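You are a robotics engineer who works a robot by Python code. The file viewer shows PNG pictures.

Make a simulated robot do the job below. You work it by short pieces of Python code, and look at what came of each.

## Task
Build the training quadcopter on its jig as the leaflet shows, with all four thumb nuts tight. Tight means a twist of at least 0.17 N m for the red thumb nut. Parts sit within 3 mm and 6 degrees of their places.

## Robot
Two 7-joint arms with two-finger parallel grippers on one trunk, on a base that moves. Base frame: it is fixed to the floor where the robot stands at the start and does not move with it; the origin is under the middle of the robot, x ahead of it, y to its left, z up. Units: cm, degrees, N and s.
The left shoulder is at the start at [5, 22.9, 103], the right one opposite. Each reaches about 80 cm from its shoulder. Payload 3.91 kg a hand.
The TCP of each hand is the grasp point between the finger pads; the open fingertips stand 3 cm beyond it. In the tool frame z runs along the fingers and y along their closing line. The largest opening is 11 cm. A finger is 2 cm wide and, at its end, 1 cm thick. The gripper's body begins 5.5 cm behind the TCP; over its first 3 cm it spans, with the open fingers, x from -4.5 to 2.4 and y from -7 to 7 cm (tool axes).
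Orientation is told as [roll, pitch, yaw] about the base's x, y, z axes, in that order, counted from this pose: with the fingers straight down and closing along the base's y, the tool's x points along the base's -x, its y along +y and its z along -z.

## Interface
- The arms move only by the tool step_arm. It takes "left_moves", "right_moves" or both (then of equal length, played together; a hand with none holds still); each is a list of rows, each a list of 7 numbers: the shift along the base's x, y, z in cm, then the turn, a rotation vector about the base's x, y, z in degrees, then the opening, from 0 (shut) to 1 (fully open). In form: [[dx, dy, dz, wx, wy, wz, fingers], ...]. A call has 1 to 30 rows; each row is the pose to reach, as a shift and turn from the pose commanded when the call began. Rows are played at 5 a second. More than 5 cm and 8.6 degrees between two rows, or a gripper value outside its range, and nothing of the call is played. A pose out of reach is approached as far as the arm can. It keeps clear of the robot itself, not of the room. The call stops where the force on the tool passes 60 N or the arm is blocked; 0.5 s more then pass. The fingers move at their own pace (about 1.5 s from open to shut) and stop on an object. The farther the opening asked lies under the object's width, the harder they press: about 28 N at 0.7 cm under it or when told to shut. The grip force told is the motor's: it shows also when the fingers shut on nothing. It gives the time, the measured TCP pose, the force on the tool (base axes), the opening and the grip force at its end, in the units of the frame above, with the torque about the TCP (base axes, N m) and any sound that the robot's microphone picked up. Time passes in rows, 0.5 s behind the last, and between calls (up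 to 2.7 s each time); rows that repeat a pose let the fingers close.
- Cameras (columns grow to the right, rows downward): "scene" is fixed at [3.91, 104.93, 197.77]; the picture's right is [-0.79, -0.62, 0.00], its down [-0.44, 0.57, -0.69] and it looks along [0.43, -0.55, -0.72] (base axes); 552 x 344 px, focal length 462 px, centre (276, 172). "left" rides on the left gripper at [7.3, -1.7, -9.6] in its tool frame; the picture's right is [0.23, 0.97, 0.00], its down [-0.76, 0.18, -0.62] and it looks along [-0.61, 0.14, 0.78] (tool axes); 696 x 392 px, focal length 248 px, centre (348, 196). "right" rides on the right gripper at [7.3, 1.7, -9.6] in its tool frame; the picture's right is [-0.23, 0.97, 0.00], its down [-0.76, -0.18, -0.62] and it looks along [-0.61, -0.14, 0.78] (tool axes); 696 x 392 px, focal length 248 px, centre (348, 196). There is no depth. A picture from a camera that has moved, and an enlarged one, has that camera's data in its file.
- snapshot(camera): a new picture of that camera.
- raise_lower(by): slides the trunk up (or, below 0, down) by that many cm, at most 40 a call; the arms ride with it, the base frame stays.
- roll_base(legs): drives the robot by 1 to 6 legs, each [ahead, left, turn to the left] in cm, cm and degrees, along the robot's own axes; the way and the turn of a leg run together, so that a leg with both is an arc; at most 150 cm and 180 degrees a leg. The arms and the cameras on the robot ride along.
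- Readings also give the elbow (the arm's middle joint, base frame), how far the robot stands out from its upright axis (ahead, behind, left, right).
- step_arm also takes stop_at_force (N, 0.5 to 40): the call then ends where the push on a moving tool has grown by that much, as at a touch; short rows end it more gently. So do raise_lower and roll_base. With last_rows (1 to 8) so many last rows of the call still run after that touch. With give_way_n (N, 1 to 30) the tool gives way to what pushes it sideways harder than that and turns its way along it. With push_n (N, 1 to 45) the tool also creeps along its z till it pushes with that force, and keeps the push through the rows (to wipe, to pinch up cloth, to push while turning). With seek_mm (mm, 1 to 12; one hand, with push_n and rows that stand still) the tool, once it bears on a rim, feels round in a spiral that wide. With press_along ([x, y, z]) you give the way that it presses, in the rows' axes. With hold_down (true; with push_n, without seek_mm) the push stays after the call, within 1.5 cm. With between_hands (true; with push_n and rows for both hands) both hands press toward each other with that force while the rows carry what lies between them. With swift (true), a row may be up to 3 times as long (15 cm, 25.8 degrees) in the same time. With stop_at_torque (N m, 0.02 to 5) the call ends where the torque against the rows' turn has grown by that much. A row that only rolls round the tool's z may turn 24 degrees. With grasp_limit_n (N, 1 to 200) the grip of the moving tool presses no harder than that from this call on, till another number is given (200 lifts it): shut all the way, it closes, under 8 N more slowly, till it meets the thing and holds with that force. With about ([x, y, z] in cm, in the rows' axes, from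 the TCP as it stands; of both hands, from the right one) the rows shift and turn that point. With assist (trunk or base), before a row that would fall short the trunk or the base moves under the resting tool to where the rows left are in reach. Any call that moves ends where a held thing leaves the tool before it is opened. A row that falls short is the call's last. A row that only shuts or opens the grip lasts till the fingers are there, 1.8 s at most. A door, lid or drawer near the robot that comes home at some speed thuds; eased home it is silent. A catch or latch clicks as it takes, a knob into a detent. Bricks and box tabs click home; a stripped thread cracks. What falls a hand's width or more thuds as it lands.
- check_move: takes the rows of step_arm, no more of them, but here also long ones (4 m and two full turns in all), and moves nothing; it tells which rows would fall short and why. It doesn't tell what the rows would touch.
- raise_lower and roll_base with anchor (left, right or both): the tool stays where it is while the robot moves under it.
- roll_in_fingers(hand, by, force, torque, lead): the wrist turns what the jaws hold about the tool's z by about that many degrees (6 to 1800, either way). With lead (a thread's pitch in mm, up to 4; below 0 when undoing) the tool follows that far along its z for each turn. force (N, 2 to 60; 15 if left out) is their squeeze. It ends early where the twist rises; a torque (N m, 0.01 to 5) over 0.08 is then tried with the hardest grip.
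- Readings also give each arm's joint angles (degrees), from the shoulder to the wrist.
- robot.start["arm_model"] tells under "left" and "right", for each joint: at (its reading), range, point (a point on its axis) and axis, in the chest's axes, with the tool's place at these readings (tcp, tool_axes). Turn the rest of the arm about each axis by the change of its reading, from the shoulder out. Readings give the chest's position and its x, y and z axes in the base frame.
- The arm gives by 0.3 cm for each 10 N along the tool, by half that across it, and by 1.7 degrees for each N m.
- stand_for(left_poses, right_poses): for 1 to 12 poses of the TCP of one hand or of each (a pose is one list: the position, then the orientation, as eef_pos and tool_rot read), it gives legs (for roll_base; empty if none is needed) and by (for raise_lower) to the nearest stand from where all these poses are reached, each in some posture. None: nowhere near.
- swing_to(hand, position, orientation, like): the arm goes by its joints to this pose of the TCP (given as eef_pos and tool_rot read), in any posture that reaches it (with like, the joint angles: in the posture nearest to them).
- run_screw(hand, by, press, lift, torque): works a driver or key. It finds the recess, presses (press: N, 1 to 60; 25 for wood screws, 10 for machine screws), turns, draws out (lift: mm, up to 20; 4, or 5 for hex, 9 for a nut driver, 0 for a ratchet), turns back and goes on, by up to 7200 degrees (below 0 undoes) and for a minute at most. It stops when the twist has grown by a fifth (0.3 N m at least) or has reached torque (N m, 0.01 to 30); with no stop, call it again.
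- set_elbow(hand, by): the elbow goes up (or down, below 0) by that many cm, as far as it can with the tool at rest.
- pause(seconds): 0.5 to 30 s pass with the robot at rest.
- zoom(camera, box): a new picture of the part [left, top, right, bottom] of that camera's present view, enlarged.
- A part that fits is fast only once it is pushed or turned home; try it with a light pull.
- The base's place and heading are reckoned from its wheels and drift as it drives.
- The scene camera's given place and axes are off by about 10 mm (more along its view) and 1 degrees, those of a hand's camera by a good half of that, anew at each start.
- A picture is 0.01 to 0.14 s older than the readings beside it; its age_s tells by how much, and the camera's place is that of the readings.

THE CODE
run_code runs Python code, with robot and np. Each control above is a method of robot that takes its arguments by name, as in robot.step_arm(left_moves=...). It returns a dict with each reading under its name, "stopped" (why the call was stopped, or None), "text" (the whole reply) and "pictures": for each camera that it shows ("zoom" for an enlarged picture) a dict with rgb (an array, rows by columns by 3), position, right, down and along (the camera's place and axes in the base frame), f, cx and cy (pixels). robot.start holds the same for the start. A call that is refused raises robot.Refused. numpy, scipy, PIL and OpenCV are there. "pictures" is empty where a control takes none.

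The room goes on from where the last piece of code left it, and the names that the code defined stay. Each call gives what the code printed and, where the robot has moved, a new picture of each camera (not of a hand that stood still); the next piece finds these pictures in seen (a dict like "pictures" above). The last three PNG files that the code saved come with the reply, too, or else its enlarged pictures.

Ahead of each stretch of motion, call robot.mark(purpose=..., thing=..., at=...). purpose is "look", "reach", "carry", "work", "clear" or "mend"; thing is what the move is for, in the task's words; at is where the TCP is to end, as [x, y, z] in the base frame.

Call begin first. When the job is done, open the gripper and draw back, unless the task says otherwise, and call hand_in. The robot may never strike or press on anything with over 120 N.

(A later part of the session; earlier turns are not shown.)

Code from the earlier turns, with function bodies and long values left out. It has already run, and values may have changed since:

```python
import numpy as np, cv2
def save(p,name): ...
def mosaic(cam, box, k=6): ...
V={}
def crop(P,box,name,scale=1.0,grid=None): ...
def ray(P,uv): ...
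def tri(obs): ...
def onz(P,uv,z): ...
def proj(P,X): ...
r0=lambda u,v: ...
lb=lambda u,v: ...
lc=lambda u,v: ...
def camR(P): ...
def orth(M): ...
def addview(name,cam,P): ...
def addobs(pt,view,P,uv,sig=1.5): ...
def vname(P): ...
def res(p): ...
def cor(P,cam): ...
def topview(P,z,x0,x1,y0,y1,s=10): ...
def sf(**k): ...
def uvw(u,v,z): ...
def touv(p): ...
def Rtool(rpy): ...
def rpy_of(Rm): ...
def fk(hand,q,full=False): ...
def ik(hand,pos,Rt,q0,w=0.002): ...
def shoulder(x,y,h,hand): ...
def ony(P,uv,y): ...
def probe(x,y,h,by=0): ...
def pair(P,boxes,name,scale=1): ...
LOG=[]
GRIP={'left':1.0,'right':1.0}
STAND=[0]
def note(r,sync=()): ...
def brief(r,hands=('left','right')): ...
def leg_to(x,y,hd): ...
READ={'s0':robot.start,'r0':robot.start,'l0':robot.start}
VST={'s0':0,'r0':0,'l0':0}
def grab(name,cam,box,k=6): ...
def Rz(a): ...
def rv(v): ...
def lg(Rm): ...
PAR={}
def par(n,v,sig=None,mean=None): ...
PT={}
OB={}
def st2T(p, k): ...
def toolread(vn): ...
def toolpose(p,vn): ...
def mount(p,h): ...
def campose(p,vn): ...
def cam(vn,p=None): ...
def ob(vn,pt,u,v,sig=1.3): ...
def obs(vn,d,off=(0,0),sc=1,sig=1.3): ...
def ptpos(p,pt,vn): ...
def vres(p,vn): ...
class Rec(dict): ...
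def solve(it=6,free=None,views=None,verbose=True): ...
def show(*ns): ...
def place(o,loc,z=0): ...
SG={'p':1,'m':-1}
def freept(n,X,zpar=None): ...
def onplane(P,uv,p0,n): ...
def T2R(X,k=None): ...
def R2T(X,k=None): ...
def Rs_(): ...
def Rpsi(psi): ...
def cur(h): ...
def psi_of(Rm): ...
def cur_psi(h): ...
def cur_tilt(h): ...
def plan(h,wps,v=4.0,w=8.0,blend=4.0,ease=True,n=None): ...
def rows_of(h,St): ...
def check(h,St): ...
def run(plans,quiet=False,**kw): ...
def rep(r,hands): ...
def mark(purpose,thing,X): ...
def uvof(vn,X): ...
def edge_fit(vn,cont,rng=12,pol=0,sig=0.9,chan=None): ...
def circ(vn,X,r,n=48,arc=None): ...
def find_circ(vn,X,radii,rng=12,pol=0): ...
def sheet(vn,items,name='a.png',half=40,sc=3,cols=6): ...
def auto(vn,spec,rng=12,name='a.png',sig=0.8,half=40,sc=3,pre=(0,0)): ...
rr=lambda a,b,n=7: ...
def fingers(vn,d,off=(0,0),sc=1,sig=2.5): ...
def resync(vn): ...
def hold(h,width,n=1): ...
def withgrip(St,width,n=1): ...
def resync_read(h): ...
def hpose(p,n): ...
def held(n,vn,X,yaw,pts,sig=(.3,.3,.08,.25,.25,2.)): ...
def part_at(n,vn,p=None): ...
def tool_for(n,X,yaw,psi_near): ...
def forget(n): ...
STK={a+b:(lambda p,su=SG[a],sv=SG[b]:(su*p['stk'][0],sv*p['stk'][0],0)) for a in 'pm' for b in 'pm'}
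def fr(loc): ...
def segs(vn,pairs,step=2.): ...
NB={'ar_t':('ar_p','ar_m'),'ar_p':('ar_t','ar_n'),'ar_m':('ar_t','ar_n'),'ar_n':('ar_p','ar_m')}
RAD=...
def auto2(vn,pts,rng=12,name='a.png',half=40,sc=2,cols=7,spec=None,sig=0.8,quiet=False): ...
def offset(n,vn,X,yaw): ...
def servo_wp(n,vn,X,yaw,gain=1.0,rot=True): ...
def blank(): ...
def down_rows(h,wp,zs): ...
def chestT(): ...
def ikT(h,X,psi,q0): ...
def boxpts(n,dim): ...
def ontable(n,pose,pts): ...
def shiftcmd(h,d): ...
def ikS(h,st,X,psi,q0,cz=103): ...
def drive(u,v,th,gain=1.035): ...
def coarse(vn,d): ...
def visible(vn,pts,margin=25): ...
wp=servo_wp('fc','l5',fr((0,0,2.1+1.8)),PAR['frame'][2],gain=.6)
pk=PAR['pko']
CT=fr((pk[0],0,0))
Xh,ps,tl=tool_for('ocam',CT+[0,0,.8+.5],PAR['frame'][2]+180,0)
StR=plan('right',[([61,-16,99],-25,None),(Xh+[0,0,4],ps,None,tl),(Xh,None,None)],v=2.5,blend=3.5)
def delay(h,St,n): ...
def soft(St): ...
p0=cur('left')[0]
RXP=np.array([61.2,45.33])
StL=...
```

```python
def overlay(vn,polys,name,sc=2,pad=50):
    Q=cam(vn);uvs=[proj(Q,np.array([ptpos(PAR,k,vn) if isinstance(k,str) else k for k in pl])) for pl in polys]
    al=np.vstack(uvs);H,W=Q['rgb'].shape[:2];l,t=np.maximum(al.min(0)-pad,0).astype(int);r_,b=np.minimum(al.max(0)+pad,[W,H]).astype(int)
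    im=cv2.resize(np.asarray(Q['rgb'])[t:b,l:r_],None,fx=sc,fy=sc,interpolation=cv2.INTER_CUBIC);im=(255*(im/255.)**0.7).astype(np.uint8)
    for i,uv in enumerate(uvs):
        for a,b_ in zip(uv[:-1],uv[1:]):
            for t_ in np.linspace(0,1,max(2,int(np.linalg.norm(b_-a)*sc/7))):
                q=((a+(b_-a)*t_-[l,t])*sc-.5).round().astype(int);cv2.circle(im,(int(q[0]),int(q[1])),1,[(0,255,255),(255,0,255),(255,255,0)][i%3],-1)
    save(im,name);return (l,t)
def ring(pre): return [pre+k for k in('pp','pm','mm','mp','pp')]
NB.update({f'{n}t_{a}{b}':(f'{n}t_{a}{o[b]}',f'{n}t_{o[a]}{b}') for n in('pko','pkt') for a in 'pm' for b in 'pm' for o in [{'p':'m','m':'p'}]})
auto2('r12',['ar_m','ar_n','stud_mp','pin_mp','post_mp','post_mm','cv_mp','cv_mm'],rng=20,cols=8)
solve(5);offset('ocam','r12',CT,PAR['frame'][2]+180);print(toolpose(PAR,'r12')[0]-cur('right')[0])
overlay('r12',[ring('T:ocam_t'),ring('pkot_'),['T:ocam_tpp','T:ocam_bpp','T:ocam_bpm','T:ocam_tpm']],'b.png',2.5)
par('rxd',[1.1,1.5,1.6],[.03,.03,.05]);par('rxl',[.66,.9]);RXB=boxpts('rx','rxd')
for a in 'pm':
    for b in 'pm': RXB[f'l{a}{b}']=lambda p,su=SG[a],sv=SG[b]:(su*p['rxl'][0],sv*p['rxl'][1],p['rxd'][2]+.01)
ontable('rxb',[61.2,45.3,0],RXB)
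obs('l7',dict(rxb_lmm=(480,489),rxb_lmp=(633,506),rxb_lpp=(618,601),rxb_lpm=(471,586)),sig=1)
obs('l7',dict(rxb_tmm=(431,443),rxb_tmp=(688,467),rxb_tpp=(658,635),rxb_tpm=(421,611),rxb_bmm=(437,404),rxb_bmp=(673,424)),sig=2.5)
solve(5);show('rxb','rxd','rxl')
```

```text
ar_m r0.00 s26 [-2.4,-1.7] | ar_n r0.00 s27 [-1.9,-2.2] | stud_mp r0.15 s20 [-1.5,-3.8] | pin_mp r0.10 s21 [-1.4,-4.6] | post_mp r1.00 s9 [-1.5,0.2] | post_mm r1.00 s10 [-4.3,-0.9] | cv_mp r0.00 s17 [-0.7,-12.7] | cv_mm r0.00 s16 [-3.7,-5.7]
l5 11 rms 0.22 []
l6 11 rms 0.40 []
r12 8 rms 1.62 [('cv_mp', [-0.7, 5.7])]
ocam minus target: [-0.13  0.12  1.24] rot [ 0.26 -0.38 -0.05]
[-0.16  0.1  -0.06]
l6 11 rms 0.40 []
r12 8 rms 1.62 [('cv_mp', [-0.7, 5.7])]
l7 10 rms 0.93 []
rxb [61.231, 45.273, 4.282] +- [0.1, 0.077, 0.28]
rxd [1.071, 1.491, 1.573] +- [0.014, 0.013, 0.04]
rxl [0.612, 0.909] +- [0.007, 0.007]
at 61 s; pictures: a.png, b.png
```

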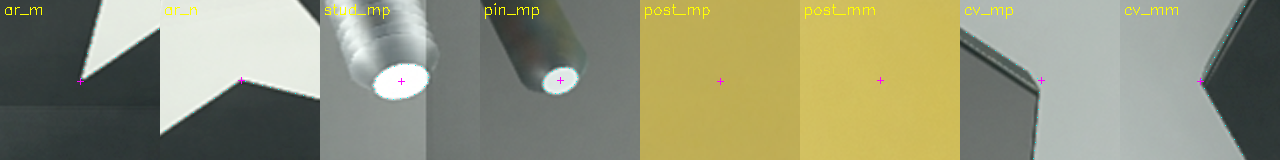

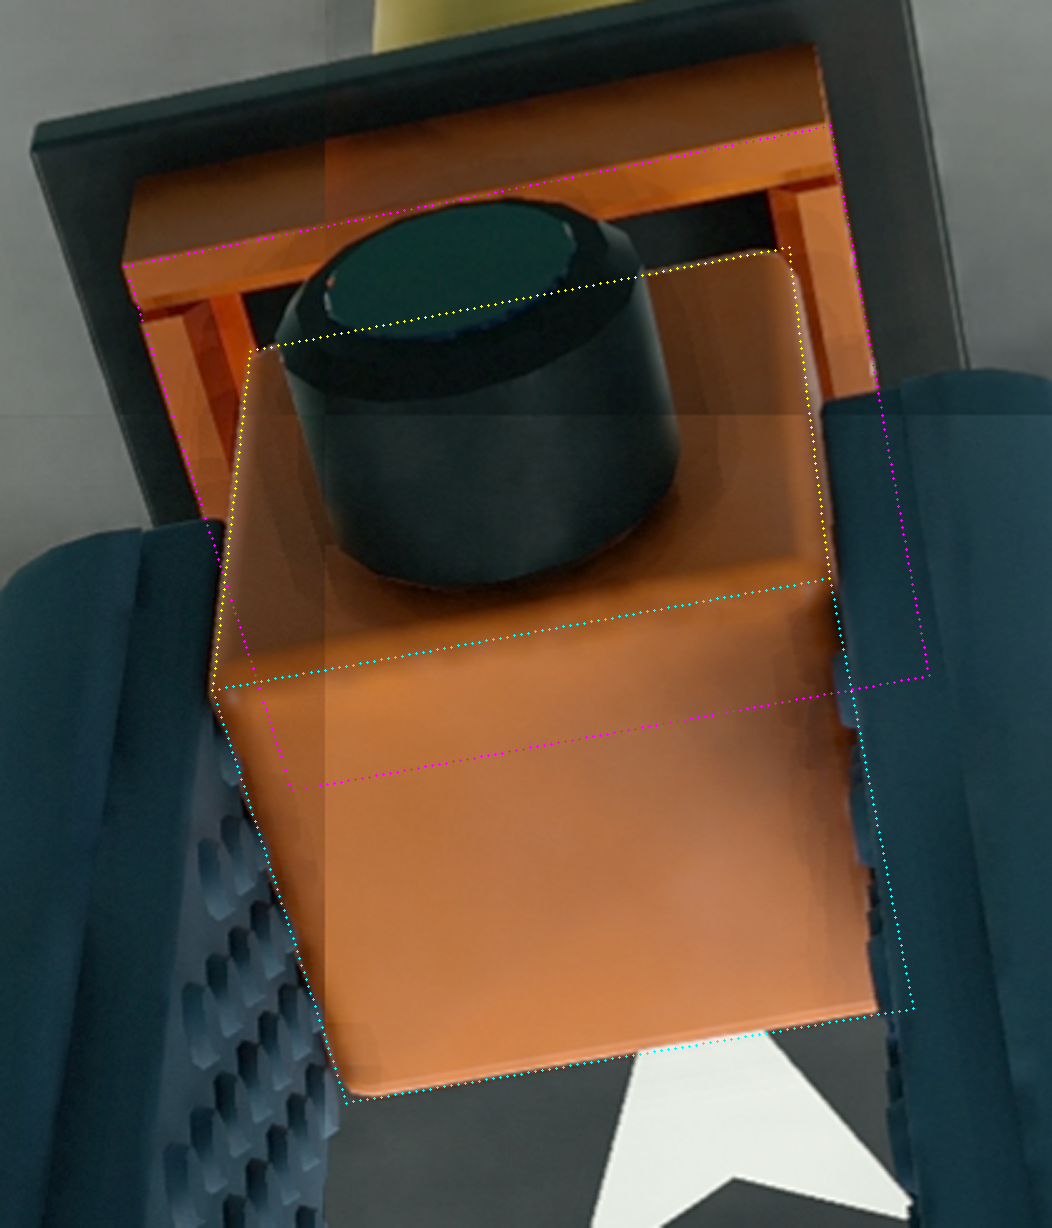

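```python
OB['r12'].pop('cv_mp');OB['r12'].pop('cv_mm');solve(4,verbose=0);offset('ocam','r12',CT,PAR['frame'][2]+180)
wp=servo_wp('ocam','r12',CT+[0,0,1.15],PAR['frame'][2]+180,gain=.7)
r=run({'right':down_rows('right',wp,[0,.15,.3,.45,.6,.8,1.0,1.1,1.2,1.3])},stop_at_force=6)
grab('r13','right',[120,40,600,270])
auto2('r13',visible('r13',['ar_m','ar_n','stud_mp','pin_mp','post_mp','post_mm']),rng=16,name=None)
solve(5);offset('ocam','r13',CT,PAR['frame'][2]+180);print(toolpose(PAR,'r13')[0]-cur('right')[0])
overlay('r13',[ring('T:ocam_t'),ring('pkot_'),['T:ocam_tpp','T:ocam_bpp','T:ocam_bpm','T:ocam_tpm']],'b.png',1.5)
```

```text
ocam minus target: [-0.14  0.12  1.24] rot [ 0.29 -0.39 -0.05]
t=63.1 stopped=None chest z 103.0
 right: T [58.28 -8.29 92.18] psi 0.6 dpos [-0.17  0.23  0.17] drot [ 0.22 -0.44 -0.09] F [2.13 0.54 4.7 ] M [ 0.01 -0.11  0.  ] w 2.29 g 28.0
   q [114.1, 10.6, -92.3, 120.2, -68.4, 80.3, -72.7] elbow [ 65.45 -37.36 115.45]
   right joints allow a turn about the tool's z of : [280.0, -100.0]
   heard : snap
ar_m r0.00 s26 [0.4,-1.9] | ar_n r0.00 s25 [0.7,-2.2] | stud_mp r0.15 s6 [-12.4,-17.0] | pin_mp r0.10 s20 [0.8,-4.6] | post_mp r1.00 s10 [0.5,1.1] | post_mm r1.00 s9 [1.7,0.1]
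r12 6 rms 0.50 []
l7 10 rms 0.93 []
r13 6 rms 6.24 [('stud_mp', [15.1, 15.1])]
ocam minus target: [-0.03 -0.    0.04] rot [ 0.12 -0.13 -0.07]
[-0.17  0.06  0.13]
at 63 s; pictures: scene, right, b.png
```

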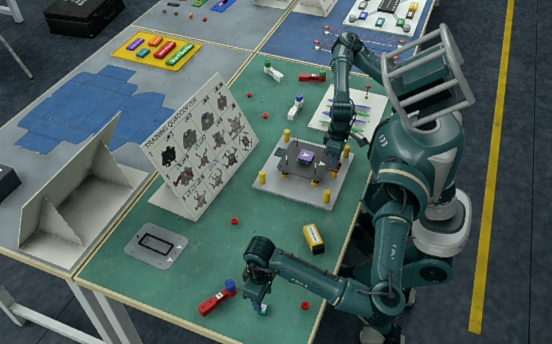

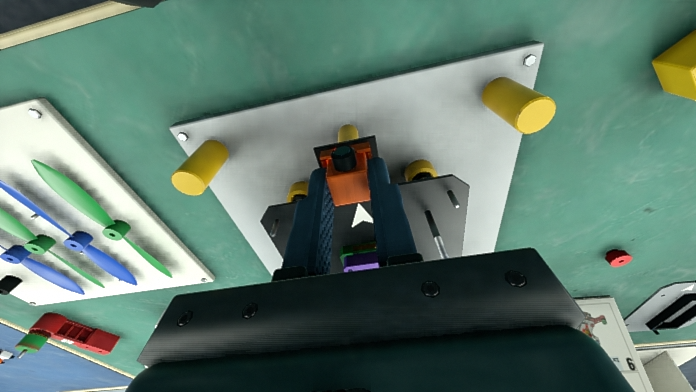

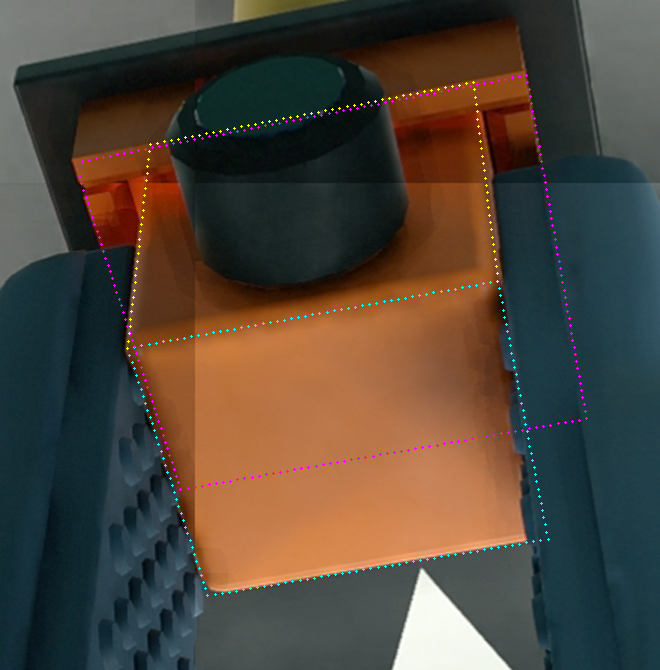

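```python
OB['r13'].pop('stud_mp');solve(4,verbose=0)
def nudge(h,d,n=3,**kw):
    p,_=cur(h);St=plan(h,[(p+np.asarray(d,float),)],n=1);return run({h:np.vstack([St]*n)},**kw)
mark('work','orange camera (step 4)',cur('right')[0]+[0,0,.25])
r=nudge('right',[0,0,.26])
```

```text
t=63.8 stopped=None chest z 102.97
 right: T [58.29 -8.3  92.19] psi 0.6 dpos [-0.16  0.22 -0.08] drot [ 0.22 -0.34 -0.09] F [ 1.53  1.02 -2.1 ] M [ 0.01 -0.11  0.  ] w 2.29 g 27.9
   q [114.1, 10.6, -92.3, 120.2, -68.3, 80.3, -72.7] elbow [ 65.45 -37.37 115.45]
   left_mean force : [0.21, 0.06, 0.05]
   right_mean force : [2.36, 1.86, -2.33]
   right joints allow a turn about the tool's z of : [280.0, -100.0]
at 64 s; pictures: scene
```

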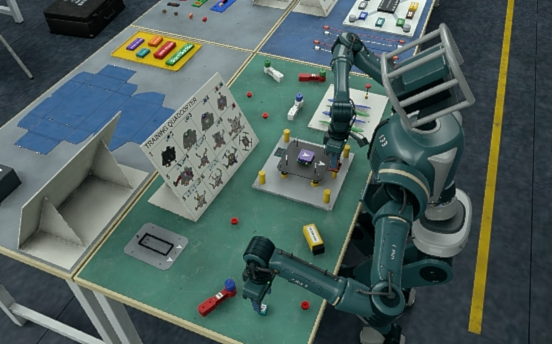

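```python
p0=cur('right')[0];rx=PAR['rxb'].copy();ZT=PAR['z_tab'][0]
mark('clear','orange camera (step 4)',p0+[0,0,3])
r=run({'right':hold('right',3.5,1)},quiet=True)
top=fr((0,0,2.1+3))
StR=plan('right',[(p0+[0,0,3.6],None,None,(0,0)),(top+[-1,0,2.6],-35,0.4),(top+[0,0,.7],-45,None)],v=2,blend=2)
StL=plan('left',[([rx[0],rx[1],88],rx[2],None,(0,0)),([rx[0],rx[1],ZT+3.8],None,None)],v=.9,blend=1)
print(len(StR),len(StL),check('right',StR))
mark('reach','purple board (step 3), to press it home',top)
r=run({'left':StL,'right':StR})
mark('work','purple board (step 3)',top)
r=run({'right':down_rows('right',(cur('right')[0],),[.3,.55,.7,.8,.9,1.0,1.1,1.15])},stop_at_force=11)
```

```text
10 8 every row is in reach
t=67.2 stopped=None chest z 102.8
 left: T [61.32 45.24 85.82] psi 4.2 dpos [ 0.1  -0.03  0.01] drot [ 0.01 -0.2  -0.14] F [-0.75 -0.83  0.8 ] M [ 0.   -0.02  0.  ] w 4.62 g 0.1
   q [105.0, 103.7, -98.0, 102.8, 88.0, -97.1, 2.7] elbow [ 31.44  42.56 101.16]
 right: T [68.3  -8.14 93.79] psi -44.6 dpos [-0.29  0.24 -0.  ] drot [ 0.07 -0.07  0.35] F [ 0.4  -1.15 -0.8 ] M [0.01 0.01 0.03] w 0.41 g 0.1
   q [117.1, 11.5, -99.6, 102.3, -64.7, 81.2, -48.2] elbow [ 64.88 -37.89 116.55]
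   left joints allow a turn about the tool's z of : [170.0, -170.0]
   right joints allow a turn about the tool's z of : [270.0, -130.0]
t=69.0 stopped=None chest z 102.68
 right: T [68.36 -8.13 93.02] psi -44.6 dpos [-0.23  0.26  0.38] drot [ 0.07 -0.07  0.35] F [-2.86  0.91  8.9 ] M [-0.05  0.12 -0.03] w 0.46 g 0.4
   q [116.3, 11.6, -100.2, 102.5, -65.5, 80.6, -48.2] elbow [ 65.22 -37.9  116.09]
   right joints allow a turn about the tool's z of : [270.0, -130.0]
at 69 s; pictures: scene, right, left
```

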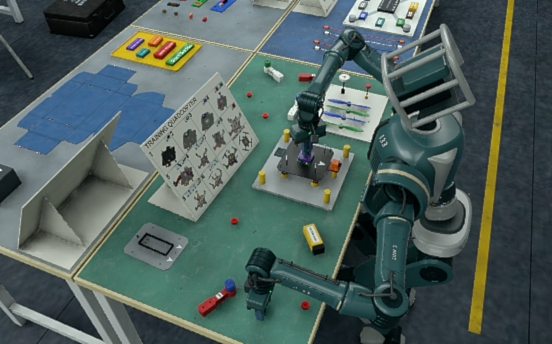

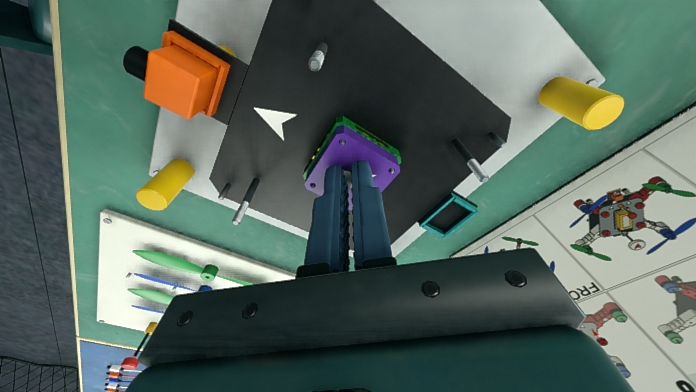

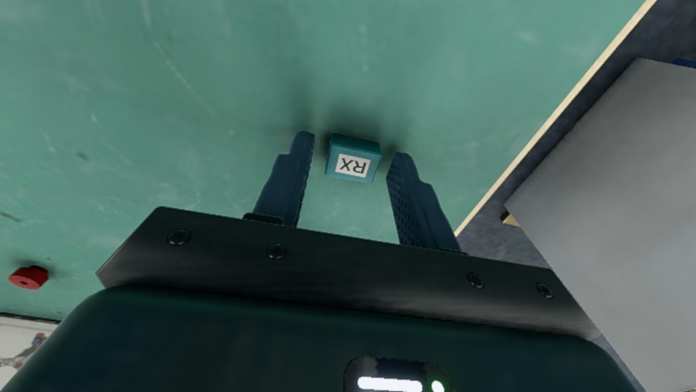

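```python
shiftcmd('right',[-.22,.2,-.03])
def armgrip(k,z): return place(PAR[k],(1.13,0,0),z)
p0=cur('right')[0];g=armgrip('arm1',91.5)
StR=plan('right',[(p0+[0,0,5.5],None,1),([80,-38,99],-110,3),(g+[0,0,5],PAR['arm1'][2]-360,4.2),(g,None,None)],v=3.6,blend=4)
print(len(StR),check('right',StR))
# receiver pose in the hand, expected from the readings
V['l8']=dict(V['l7']);V['l8'].update({k:seen['left'][k] for k in('position','right','down','along')});READ['l8']=LOG[-1];VST['l8']=STAND[0]
held('rxb','l8',np.r_[rx[:2],ZT],rx[2],RXB,(.3,.3,.06,.25,.25,2))
RT_=fr((PAR['pkt'][0],0,0))
Xh,ps,tl=tool_for('rxb',RT_+[0,0,.6+.5],PAR['frame'][2],0)
p0=cur('left')[0];cl=hold('left',2.2,5)
g0=GRIP['left'];GRIP['left']=2.2/11
StL=soft(plan('left',[(p0+[1,-2,9],None,None),([74,10,98],None,None),(Xh+[0,0,5.5],ps,None,tl),(Xh,None,None)],v=3.4,blend=3.5));GRIP['left']=g0
StL=np.vstack([cl,StL]);print(len(StL),check('left',StL))
mark('carry','teal receiver (step 4)',Xh-[0,0,1.1])
r=run({'left':StL,'right':StR})
grab('l9','left',[130,0,560,240]);grab('r14','right',[270,50,450,260])
save(cv2.resize(V['l9']['rgb'],None,fx=.5,fy=.5,interpolation=cv2.INTER_AREA),'a.png');save(cv2.resize(V['r14']['rgb'],None,fx=.6,fy=.6,interpolation=cv2.INTER_AREA),'b.png')
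```

```text
20 every row is in reach
28 left hand would fall short: row 23, 24, 25, 26, 27, 28 (row 23: the arm would meet the other arm; short by 2.4 cm and 0.0 degrees; the last pose is in reach with the trunk moved by 5.0 cm; with assist the robot looks for a place from which the rows are in reach)
t=74.9 stopped=None chest z 103.0
 left: T [77.96 -8.51 92.97] psi 0.4 dpos [-0.08 -0.19  0.07] drot [0.14 0.02 0.17] F [ 0.94 -0.37  0.3 ] M [ 0.01 -0.    0.  ] w 2.9 g 27.3
   q [104.3, 16.5, -92.4, 87.9, 103.4, -92.3, 71.3] elbow [ 66.39  19.07 110.34]
 right: T [ 87.94 -60.46  91.53] psi -161.6 dpos [ 0.11 -0.09  0.03] drot [-0.13 -0.25  0.18] F [-0.33  1.03  0.  ] M [ 0.01  0.02 -0.01] w 4.16 g 0.0
   q [111.5, 49.0, -120.1, 46.9, -70.7, 89.7, -23.6] elbow [ 57.88 -55.71 109.69]
   left joints allow a turn about the tool's z of : [240.0, -130.0]
   right joints allow a turn about the tool's z of : [200.0, -150.0]
at 75 s; pictures: scene, right, left, a.png, b.png
```

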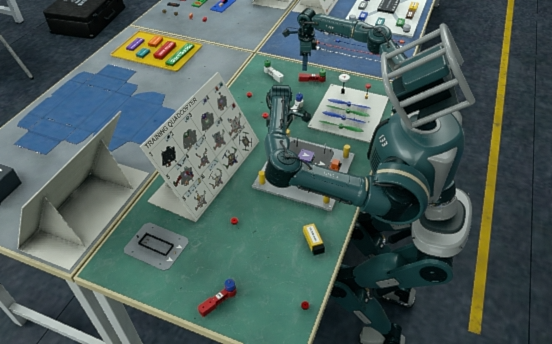

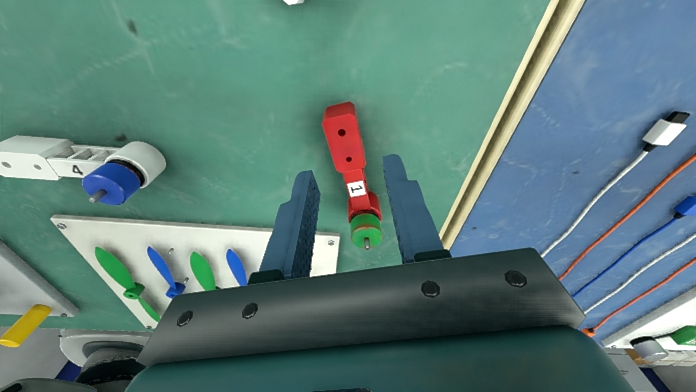

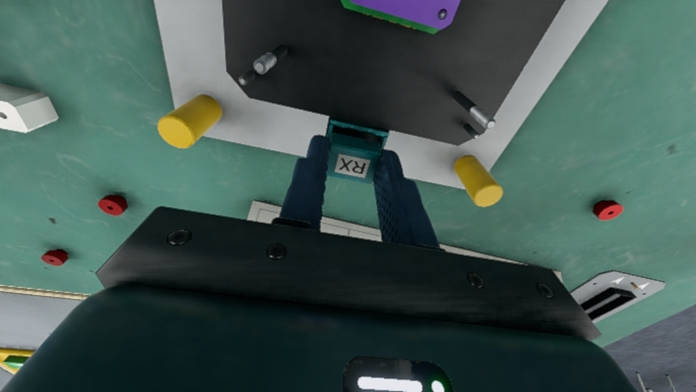

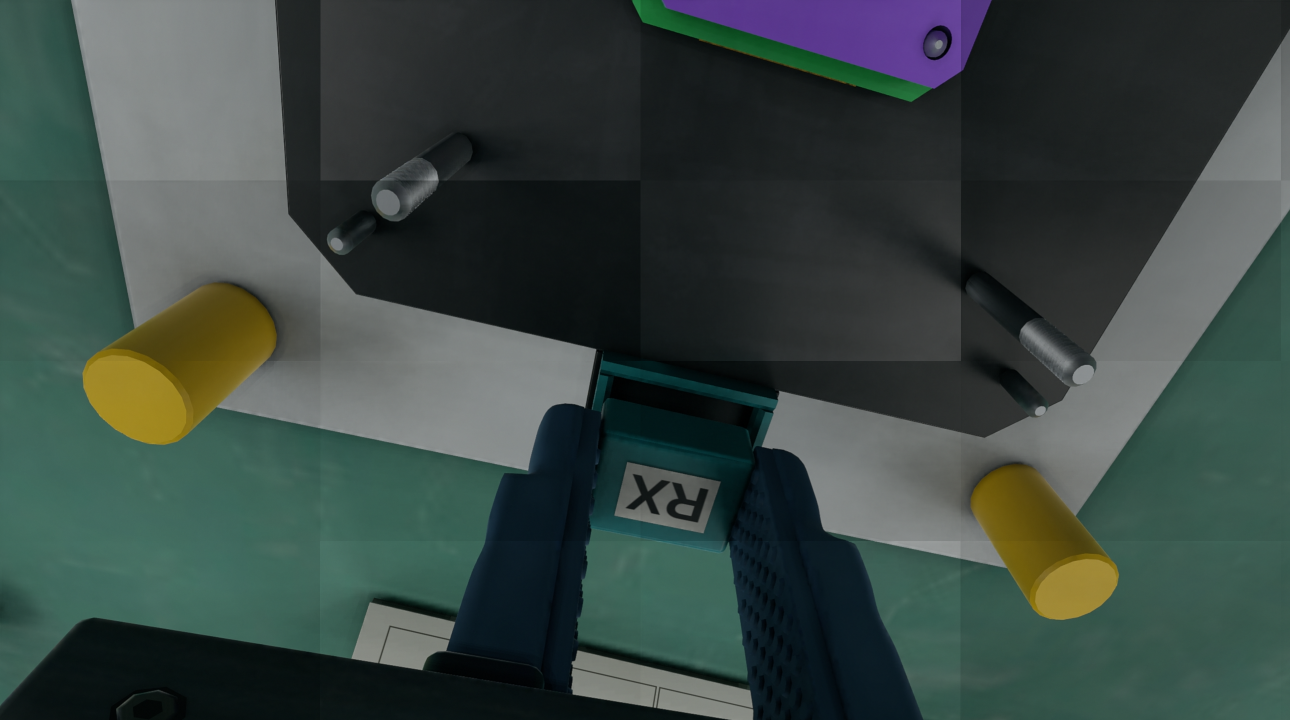

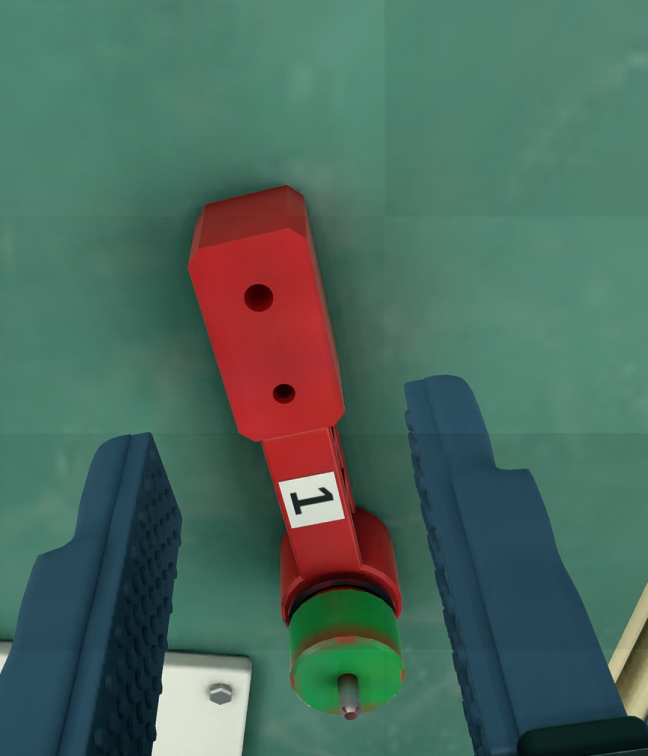

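```python
NB.update({f'T:rxb_l{a}{b}':(f'T:rxb_l{a}{o[b]}',f'T:rxb_l{o[a]}{b}') for a in 'pm' for b in 'pm' for o in [{'p':'m','m':'p'}]})
auto2('l9',['stud_pm','stud_pp','pin_pm','pin_pp','cu_pm','cu_pp','cv_pm','post_pm','post_pp']+[f'T:rxb_l{a}{b}' for a in 'pm' for b in 'pm'],rng=20,cols=7)
auto2('r14',['arm1h1','arm1h2','arm1shaft'],rng=20,name='b.png')
solve(5);d,a=offset('rxb','l9',RT_,PAR['frame'][2]);print(toolpose(PAR,'l9')[0]-cur('left')[0]);show('h_rxb','arm1','z_arm','armL','z_shaft');print(hpose(PAR,'rxb')[0])
overlay('l9',[ring('T:rxb_t'),ring('pktt_'),['T:rxb_tmp','T:rxb_bmp','T:rxb_bmm','T:rxb_tmm']],'c.png',2)
```

```text
stud_pm r0.15 s10 [9.3,15.7] | stud_pp r0.15 s12 [3.6,8.8] | pin_pm r0.10 s10 [8.1,12.3] | pin_pp r0.10 s13 [3.4,6.4] | cu_pm r0.00 s16 [7.9,11.4] | cu_pp r0.00 s14 [1.7,6.2] | cv_pm r0.00 s16 [8.8,12.9] | post_pm r1.00 s7 [4.2,11.3] | post_pp r1.00 s9 [-0.4,6.7] | T:rxb_lpp r0.00 s12 [-2.3,16.9] | T:rxb_lpm r0.00 s13 [-1.1,17.0] | T:rxb_lmp r0.00 s13 [-2.7,18.8] | T:rxb_lmm r0.00 s14 [-1.5,18.9]
arm1h1 r0.30 s13 [-7.0,-1.9] | arm1h2 r0.24 s15 [-3.3,-2.3] | arm1shaft r0.15 s11 [6.1,-2.0]
r13 5 rms 0.86 []
l9 13 rms 0.45 []
r14 3 rms 0.15 []
rxb minus target: [ 0.13 -0.16  1.11] rot [0.17 0.14 0.03]
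[-0.05 -0.19  0.  ]
h_rxb [-0.186, 0.028, -0.01, -0.032, 0.003, 0.077] +- [0.04, 0.019, 0.051, 0.237, 0.245, 0.242]
arm1 [88.922, -59.95, 199.215] +- [0.089, 0.08, 0.15]
z_arm [84.598] +- [0.029]
armL [8.938] +- [0.019]
z_shaft [88.079] +- [0.033]
[-0.13  0.    3.79]
at 75 s; pictures: a.png, b.png, c.png
```

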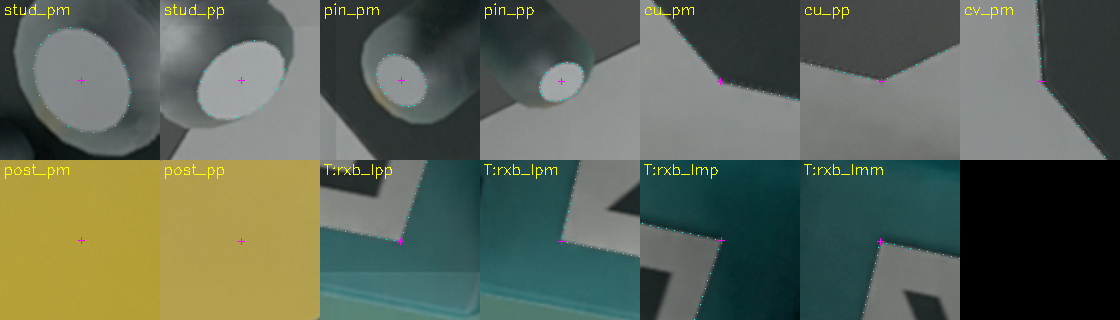

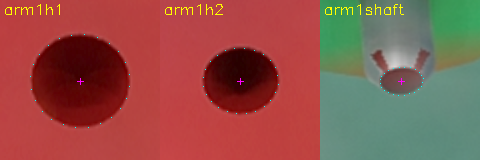

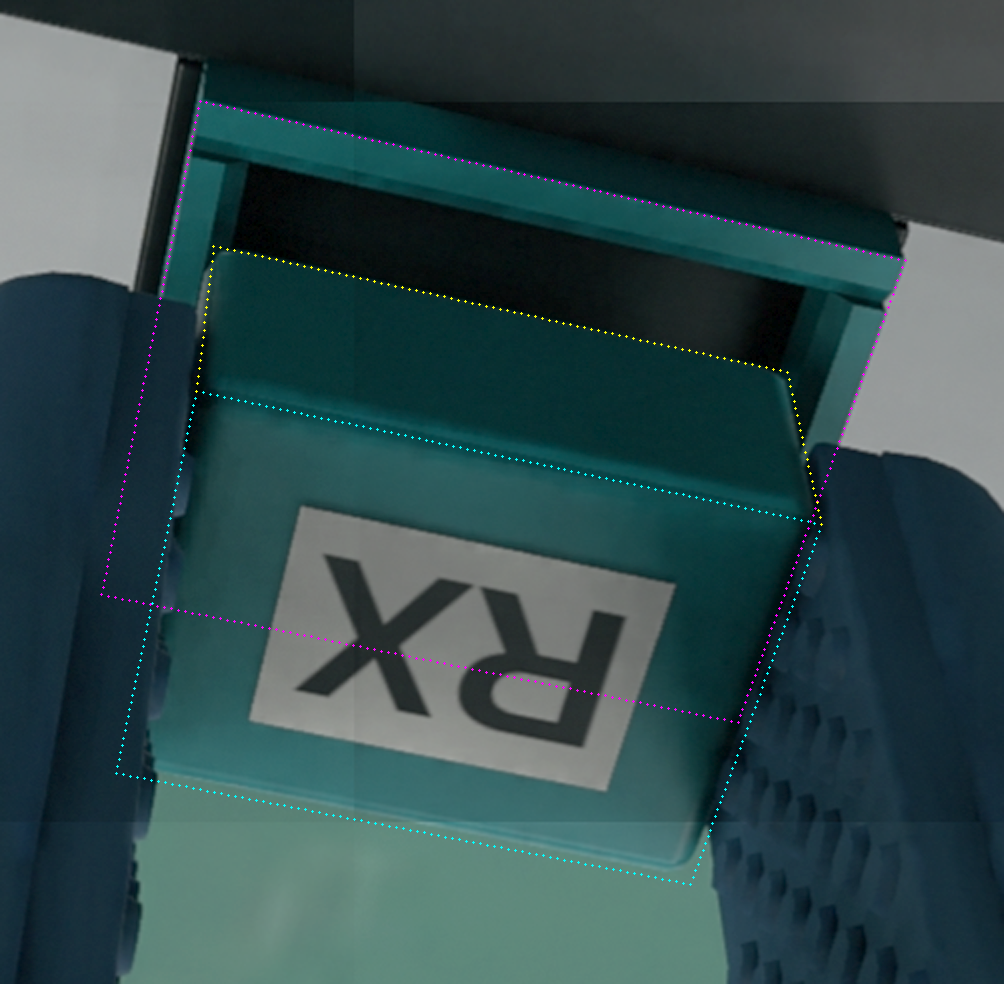

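```python
wp=servo_wp('rxb','l9',RT_+[0.02,0,1.0],PAR['frame'][2],gain=.8)
r=run({'left':down_rows('left',wp,[0,.15,.3,.45,.6,.8,.95,1.05,1.15,1.22])},stop_at_force=8)
grab('l10','left',[130,0,560,240])
auto2('l10',['stud_pm','stud_pp','pin_pm','pin_pp','cu_pm','cu_pp','cv_pm','post_pm','post_pp']+[f'T:rxb_l{a}{b}' for a in 'pm' for b in 'pm'],rng=20,name=None)
solve(5);d,a=offset('rxb','l10',RT_,PAR['frame'][2]);blank()
if 'heard' in r:
    mark('work','teal receiver (step 4)',cur('left')[0]+[0,0,.3])
    r=nudge('left',[0,0,.1+.03*float((Rs_()@r['left_wrist_force'])[2])])
```

```text
t=77.1 stopped=None chest z 103.14
 left: T [77.91 -8.23 91.78] psi 0.5 dpos [-0.04 -0.04  0.21] drot [0.08 0.24 0.3 ] F [-1.74 -1.38  3.7 ] M [-0.02  0.16  0.05] w 2.9 g 27.5
   q [103.3, 17.0, -93.6, 88.8, 102.7, -90.7, 71.3] elbow [ 66.22  19.57 109.85]
   left joints allow a turn about the tool's z of : [240.0, -100.0]
   heard : snap
stud_pm r0.15 s12 [4.3,1.2] | stud_pp r0.15 s12 [8.6,-4.2] | pin_pm r0.10 s11 [3.8,1.6] | pin_pp r0.10 s13 [7.0,-3.8] | cu_pm r0.00 s16 [4.3,1.9] | cu_pp r0.00 s13 [4.6,-2.8] | cv_pm r0.00 s16 [4.1,2.1] | post_pm r1.00 s7 [-2.0,-3.6] | post_pp r1.00 s9 [5.6,-2.8] | T:rxb_lpp r0.00 s13 [-0.1,-0.0] | T:rxb_lpm r0.00 s13 [-0.0,-0.2] | T:rxb_lmp r0.00 s14 [-0.0,0.1] | T:rxb_lmm r0.00 s14 [-0.1,-0.1]
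l9 13 rms 0.41 []
r14 3 rms 0.14 []
l10 13 rms 1.08 [('post_pm', [2.7, 4.1])]
rxb minus target: [ 0.04  0.04 -0.01] rot [ 0.06  0.14 -0.05]
t=77.8 stopped=None chest z 103.12
 left: T [77.92 -8.25 91.78] psi 0.4 dpos [-0.03 -0.06  0.  ] drot [0.18 0.24 0.3 ] F [-2.59 -0.72  0.5 ] M [-0.04  0.07  0.03] w 2.9 g 27.6
   q [103.4, 17.0, -93.5, 88.8, 102.7, -90.7, 71.3] elbow [ 66.1   19.34 110.15]
   left_mean force : [-2.18, -1.86, 1.14]
   right_mean force : [-0.11, -0.08, 0.21]
   left joints allow a turn about the tool's z of : [240.0, -100.0]
at 78 s; pictures: scene, left, z.png
```

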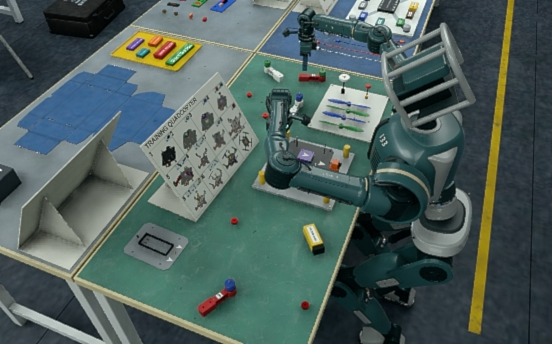

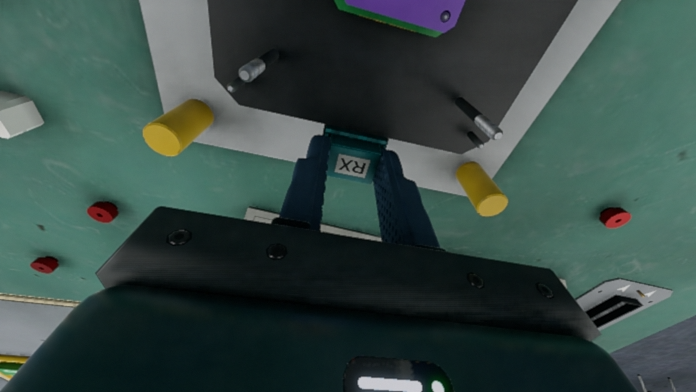

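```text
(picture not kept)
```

```python
OB['l10'].pop('post_pm');OB['l10'].pop('post_pp');solve(3,verbose=0)
r=nudge('left',[0,0,.14])
fz=(Rs_()@r['left_mean force'])[2];print('pull',fz)
if fz<-1:
    p0=cur('left')[0];mark('clear','teal receiver (step 4)',p0+[0,0,6])
    r=run({'left':hold('left',4.1,1)},quiet=True)
    g3=armgrip('arm3',91.5)
    StL=plan('left',[(p0+[0,0,6.5],None,None,(0,0)),([74,20,99],-50,None),(g3+[0,0,5],PAR['arm3'][2]-360,4.2),(g3,None,None)],v=3.6,blend=4)
    print(len(StL),check('left',StL))
    g=armgrip('arm1',ZT+3.45)
    StR=plan('right',[(g+[0,0,3],PAR['arm1'][2]-360,None,(0,0)),(g,None,None)],v=.7,blend=1)
    mark('reach','red arm 1 (step 5)',g)
    r=run({'left':StL,'right':delay('right',StR,len(StL)-len(StR))})
    r=run({'right':hold('right',1.4,2)})
    grab('r15','right',[270,50,450,260]);grab('l11','left',[260,50,440,260])
    save(np.hstack([cv2.resize(V[k]['rgb'],None,fx=.6,fy=.6,interpolation=cv2.INTER_AREA) for k in('r15','l11')]),'b.png')
```

```text
t=78.5 stopped=None chest z 103.12
 left: T [77.94 -8.25 91.79] psi 0.4 dpos [-0.01 -0.05 -0.13] drot [0.18 0.24 0.3 ] F [-2.42 -0.46 -2.7 ] M [-0.03  0.1   0.06] w 2.9 g 27.9
   q [103.4, 17.0, -93.5, 88.8, 102.7, -90.7, 71.3] elbow [ 66.1   19.33 110.15]
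   left_mean force : [-1.56, -2.0, -1.74]
   right_mean force : [0.1, 0.18, -0.04]
   left joints allow a turn about the tool's z of : [240.0, -100.0]
pull -1.74
21 every row is in reach
t=83.8 stopped=None chest z 102.92
 left: T [75.11 50.76 91.57] psi -117.3 dpos [-0.15  0.17  0.07] drot [ 0.13  0.04 -0.14] F [ 0.04 -0.22  1.2 ] M [-0.02  0.04  0.01] w 4.09 g 0.0
   q [98.5, 73.5, -86.3, 59.5, 85.9, -101.4, -132.2] elbow [ 46.81  41.05 104.7 ]
 right: T [ 88.05 -60.38  85.46] psi -160.8 dpos [ 0.21 -0.05 -0.  ] drot [-0.13  0.06  0.03] F [ 0.04  0.51 -0.6 ] M [0.04 0.03 0.  ] w 4.16 g 0.1
   q [105.0, 50.2, -119.7, 49.2, -71.0, 82.9, -23.3] elbow [ 58.27 -56.36 107.74]
   left joints allow a turn about the tool's z of : [40.0, -300.0]
   right joints allow a turn about the tool's z of : [200.0, -150.0]
t=84.7 stopped=None chest z 102.92
 right: T [ 87.87 -60.42  85.34] psi -160.8 dpos [ 0.03 -0.09 -0.12] drot [-0.13  0.06  0.03] F [-0.1   0.03 -0.7 ] M [0.03 0.02 0.  ] w 2.34 g 27.4
   q [104.9, 50.2, -119.7, 49.2, -71.0, 82.8, -23.3] elbow [ 58.27 -56.36 107.74]
   left_mean force : [0.06, 0.19, -0.29]
   right_mean force : [0.05, 0.2, 0.03]
   right joints allow a turn about the tool's z of : [200.0, -150.0]
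at 85 s; pictures: scene, right, left, b.png
```

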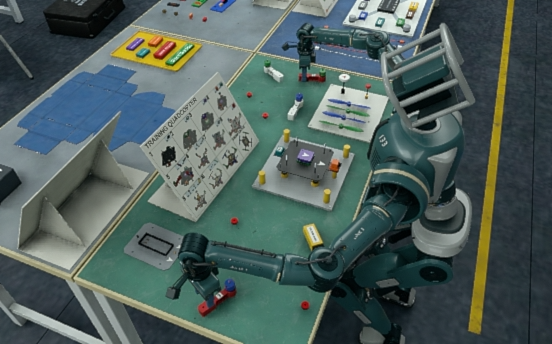

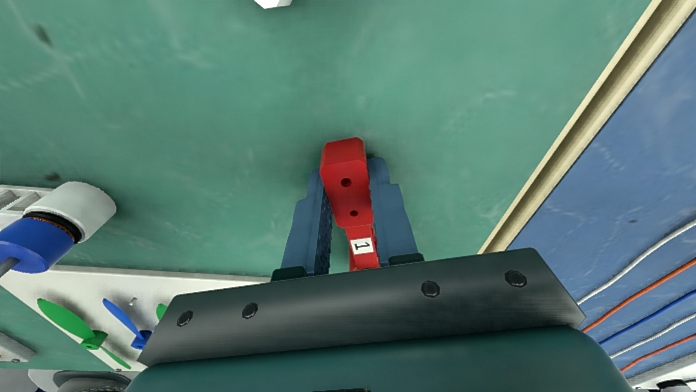

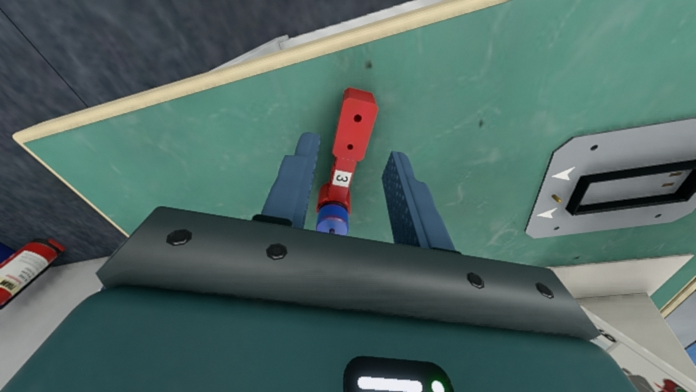

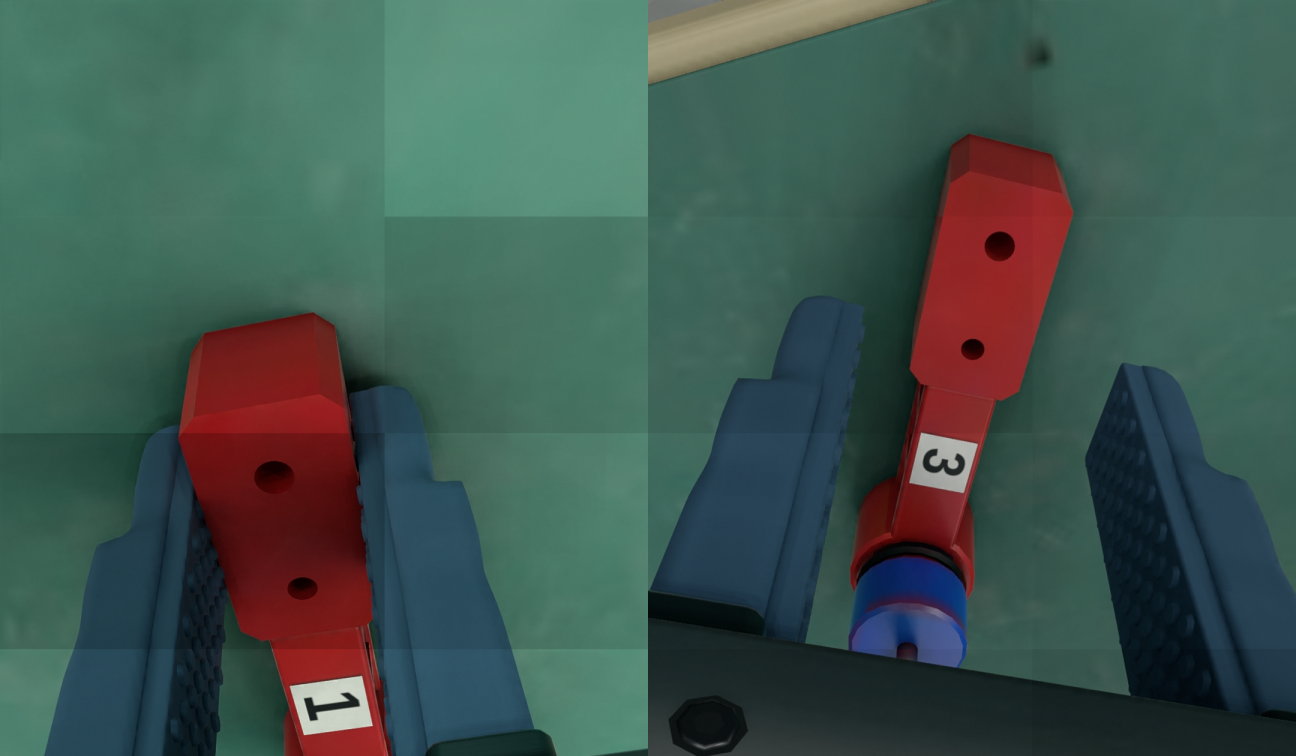

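```python
par('albl',[4.6,6.1,.7,-.05])
ARMP={'h1':(0,0,0),'h2':lambda p:((p['pin'][0]-p['stud'][0])*2**.5,0,0),'shaft':lambda p:(p['armL'][0],0,p['z_shaft'][0]-p['z_arm'][0])}
for a in 'pm':
    for b in 'pm':
        ARMP[f'l{a}{b}']=lambda p,i=int(a=='p'),sv=SG[b]:(p['albl'][i],sv*p['albl'][2],p['albl'][3])
        for k in ('arm1','arm2','arm3','arm4'):
            PT[f'{k}l{a}{b}']=lambda p,k=k,f=ARMP[f'l{a}{b}']:place(p[k],f(p),p['z_arm'][0])
            o={'p':'m','m':'p'}
            for pre in (k,f'T:{k}_'): NB[f'{pre}l{a}{b}']=(f'{pre}l{a}{o[b]}',f'{pre}l{o[a]}{b}')
for k in ('arm1','arm2','arm3','arm4'): RAD[f'T:{k}_h1']=([.3],1);RAD[f'T:{k}_h2']=([.245],1)
LB=['lpp','lpm','lmp','lmm']
obs('r14',dict(arm1lmp=(334,471),arm1lmm=(279,481),arm1lpp=(344,518),arm1lpm=(290,528)),(0,0),.6,2)
auto2('l11',['arm3h1','arm3h2'],rng=25,name=None)
obs('l11',dict(arm3lmm=(917-648,432),arm3lmp=(977-648,443),arm3lpp=(965-648,493),arm3lpm=(910-648,483)),(0,0),.6,2)
solve(5,verbose=0)
auto2('r14',['arm1'+k for k in LB],rng=5,name=None);auto2('l11',['arm3'+k for k in LB],rng=5,name=None);solve(4,verbose=0)
def hold_arm(k,vn):
    held(k,vn,np.r_[PAR[k][:2],PAR['z_arm']],PAR[k][2],ARMP,(.3,.3,.06,.25,.25,2))
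    auto2(vn,[f'T:{k}_h1',f'T:{k}_h2'],rng=25,name=None);solve(3,verbose=0)
    auto2(vn,[f'T:{k}_h1',f'T:{k}_h2']+[f'T:{k}_{j}' for j in LB],rng=8);solve(4);show('h_'+k);print(hpose(PAR,k)[0],lg(part_at(k,vn)[1]))
hold_arm('arm1','r15');show('albl','arm3')
ARMT={'arm1':('mp',135),'arm3':('mm',225),'arm4':('pp',45),'arm2':('pm',-45)}
def armtarget(k,dz=0):
    s_,y=ARMT[k];return fr((SG[s_[0]]*PAR['stud'][0],SG[s_[1]]*PAR['stud'][0],2.6+dz)),PAR['frame'][2]+y
Xh,ps,tl=tool_for('arm1',*armtarget('arm1',4.5+.55),-225);p0=cur('right')[0]
StR=soft(plan('right',[(p0+[0,0,12],None,None),([75,-28,99],-195,None),(Xh+[0,0,2.2],ps,None,tl),(Xh,None,None)],v=3.3,blend=4))
print(len(StR),Xh,ps,tl,check('right',StR))
```

```text
arm3h1 r0.30 s12 [8.7,6.9] | arm3h2 r0.24 s14 [8.5,6.1]
arm1lpp r0.00 s21 [-0.3,1.3] | arm1lpm r0.00 s22 [0.7,1.1] | arm1lmp r0.00 s22 [-0.3,1.0] | arm1lmm r0.00 s22 [0.5,0.8]
arm3lpp r0.00 s17 [0.1,1.0] | arm3lpm r0.00 s18 [1.0,1.3] | arm3lmp r0.00 s18 [0.2,0.6] | arm3lmm r0.00 s19 [1.0,0.9]
T:arm1_h1 r0.30 s9 [19.6,1.1] | T:arm1_h2 r0.24 s11 [14.6,1.5]
T:arm1_h1 r0.30 s9 [-0.0,-0.1] | T:arm1_h2 r0.24 s11 [-0.0,-0.0] | T:arm1_lpp r0.00 s21 [-0.1,1.3] | T:arm1_lpm r0.00 s22 [-0.1,1.3] | T:arm1_lmp r0.00 s22 [-0.1,1.3] | T:arm1_lmm r0.00 s22 [-0.1,1.2]
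l10 11 rms 0.28 []
l11 6 rms 0.10 []
r15 6 rms 0.06 []
h_arm1 [-0.043, 0.168, -0.008, -0.004, -0.049, 0.776] +- [0.034, 0.012, 0.044, 0.224, 0.204, 0.109]
[1.1  0.02 0.75] [  -0.06   -0.02 -161.57]
albl [4.482, 5.895, 0.655, 0.049] +- [0.029, 0.032, 0.003, 0.038]
arm3 [75.764, 51.543, 242.917] +- [0.081, 0.068, 0.146]
26 [62.76 -2.65 96.41] -223.8650791638282 [-0.11  0.11] every row is in reach
at 85 s; pictures: scene, a.png
```

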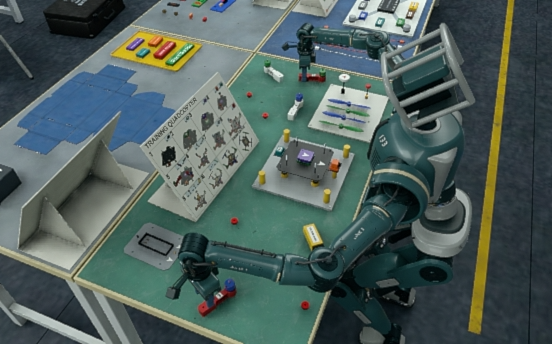

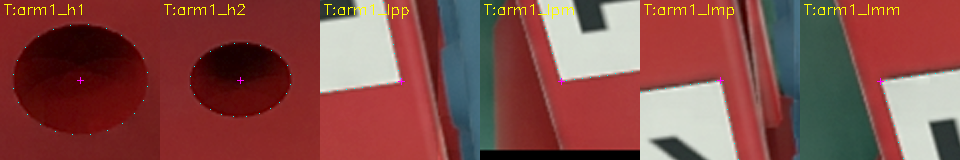

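```python
g=armgrip('arm3',ZT+3.45)
StL=plan('left',[(g+[0,0,3],PAR['arm3'][2]-360,None,(0,0)),(g,None,None)],v=.7,blend=1)
StL=withgrip(delay('left',StL,len(StR)-len(StL)-5),1.4,5)
mark('carry','red arm 1 (step 5)',Xh-[0,0,5.05])
r=run({'left':StL,'right':StR})
grab('r16','right',[130,0,600,270]);save(cv2.resize(V['r16']['rgb'],None,fx=.45,fy=.45,interpolation=cv2.INTER_AREA),'b.png')
def armpts(k): return [f'T:{k}_h1',f'T:{k}_h2']+[f'T:{k}_{j}' for j in LB]
auto2('r16',armpts('arm1'),rng=20)
```

```text
t=90.2 stopped=None chest z 102.94
 left: T [75.48 50.45 85.44] psi -117.3 dpos [ 0.23 -0.08 -0.02] drot [ 0.13  0.04 -0.17] F [-0.76 -0.1  -1.2 ] M [ 0.    0.   -0.01] w 2.34 g 26.9
   q [93.5, 74.9, -91.7, 61.9, 89.9, -91.9, -130.8] elbow [ 46.57  41.48 103.62]
 right: T [62.82 -2.65 96.37] psi 136.1 dpos [ 0.06 -0.01 -0.04] drot [0.11 0.18 0.01] F [ 0.01  0.41 -1.1 ] M [-0.03  0.01 -0.04] w 2.34 g 27.3
   q [136.8, -1.7, -109.0, 100.3, -43.2, 68.4, 128.5] elbow [ 58.89 -30.8  125.1 ]
   left joints allow a turn about the tool's z of : [40.0, -300.0]
   right joints allow a turn about the tool's z of : [70.0, -320.0]
T:arm1_h1 r0.30 s11 [-0.3,-0.7] | T:arm1_h2 r0.24 s15 [-0.1,-0.6] | T:arm1_lpp r0.00 s20 [0.2,-0.4] | T:arm1_lpm r0.00 s19 [0.3,-0.5] | T:arm1_lmp r0.00 s21 [0.1,-0.4] | T:arm1_lmm r0.00 s21 [0.3,-0.5]
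at 90 s; pictures: scene, right, left, b.png, a.png
```

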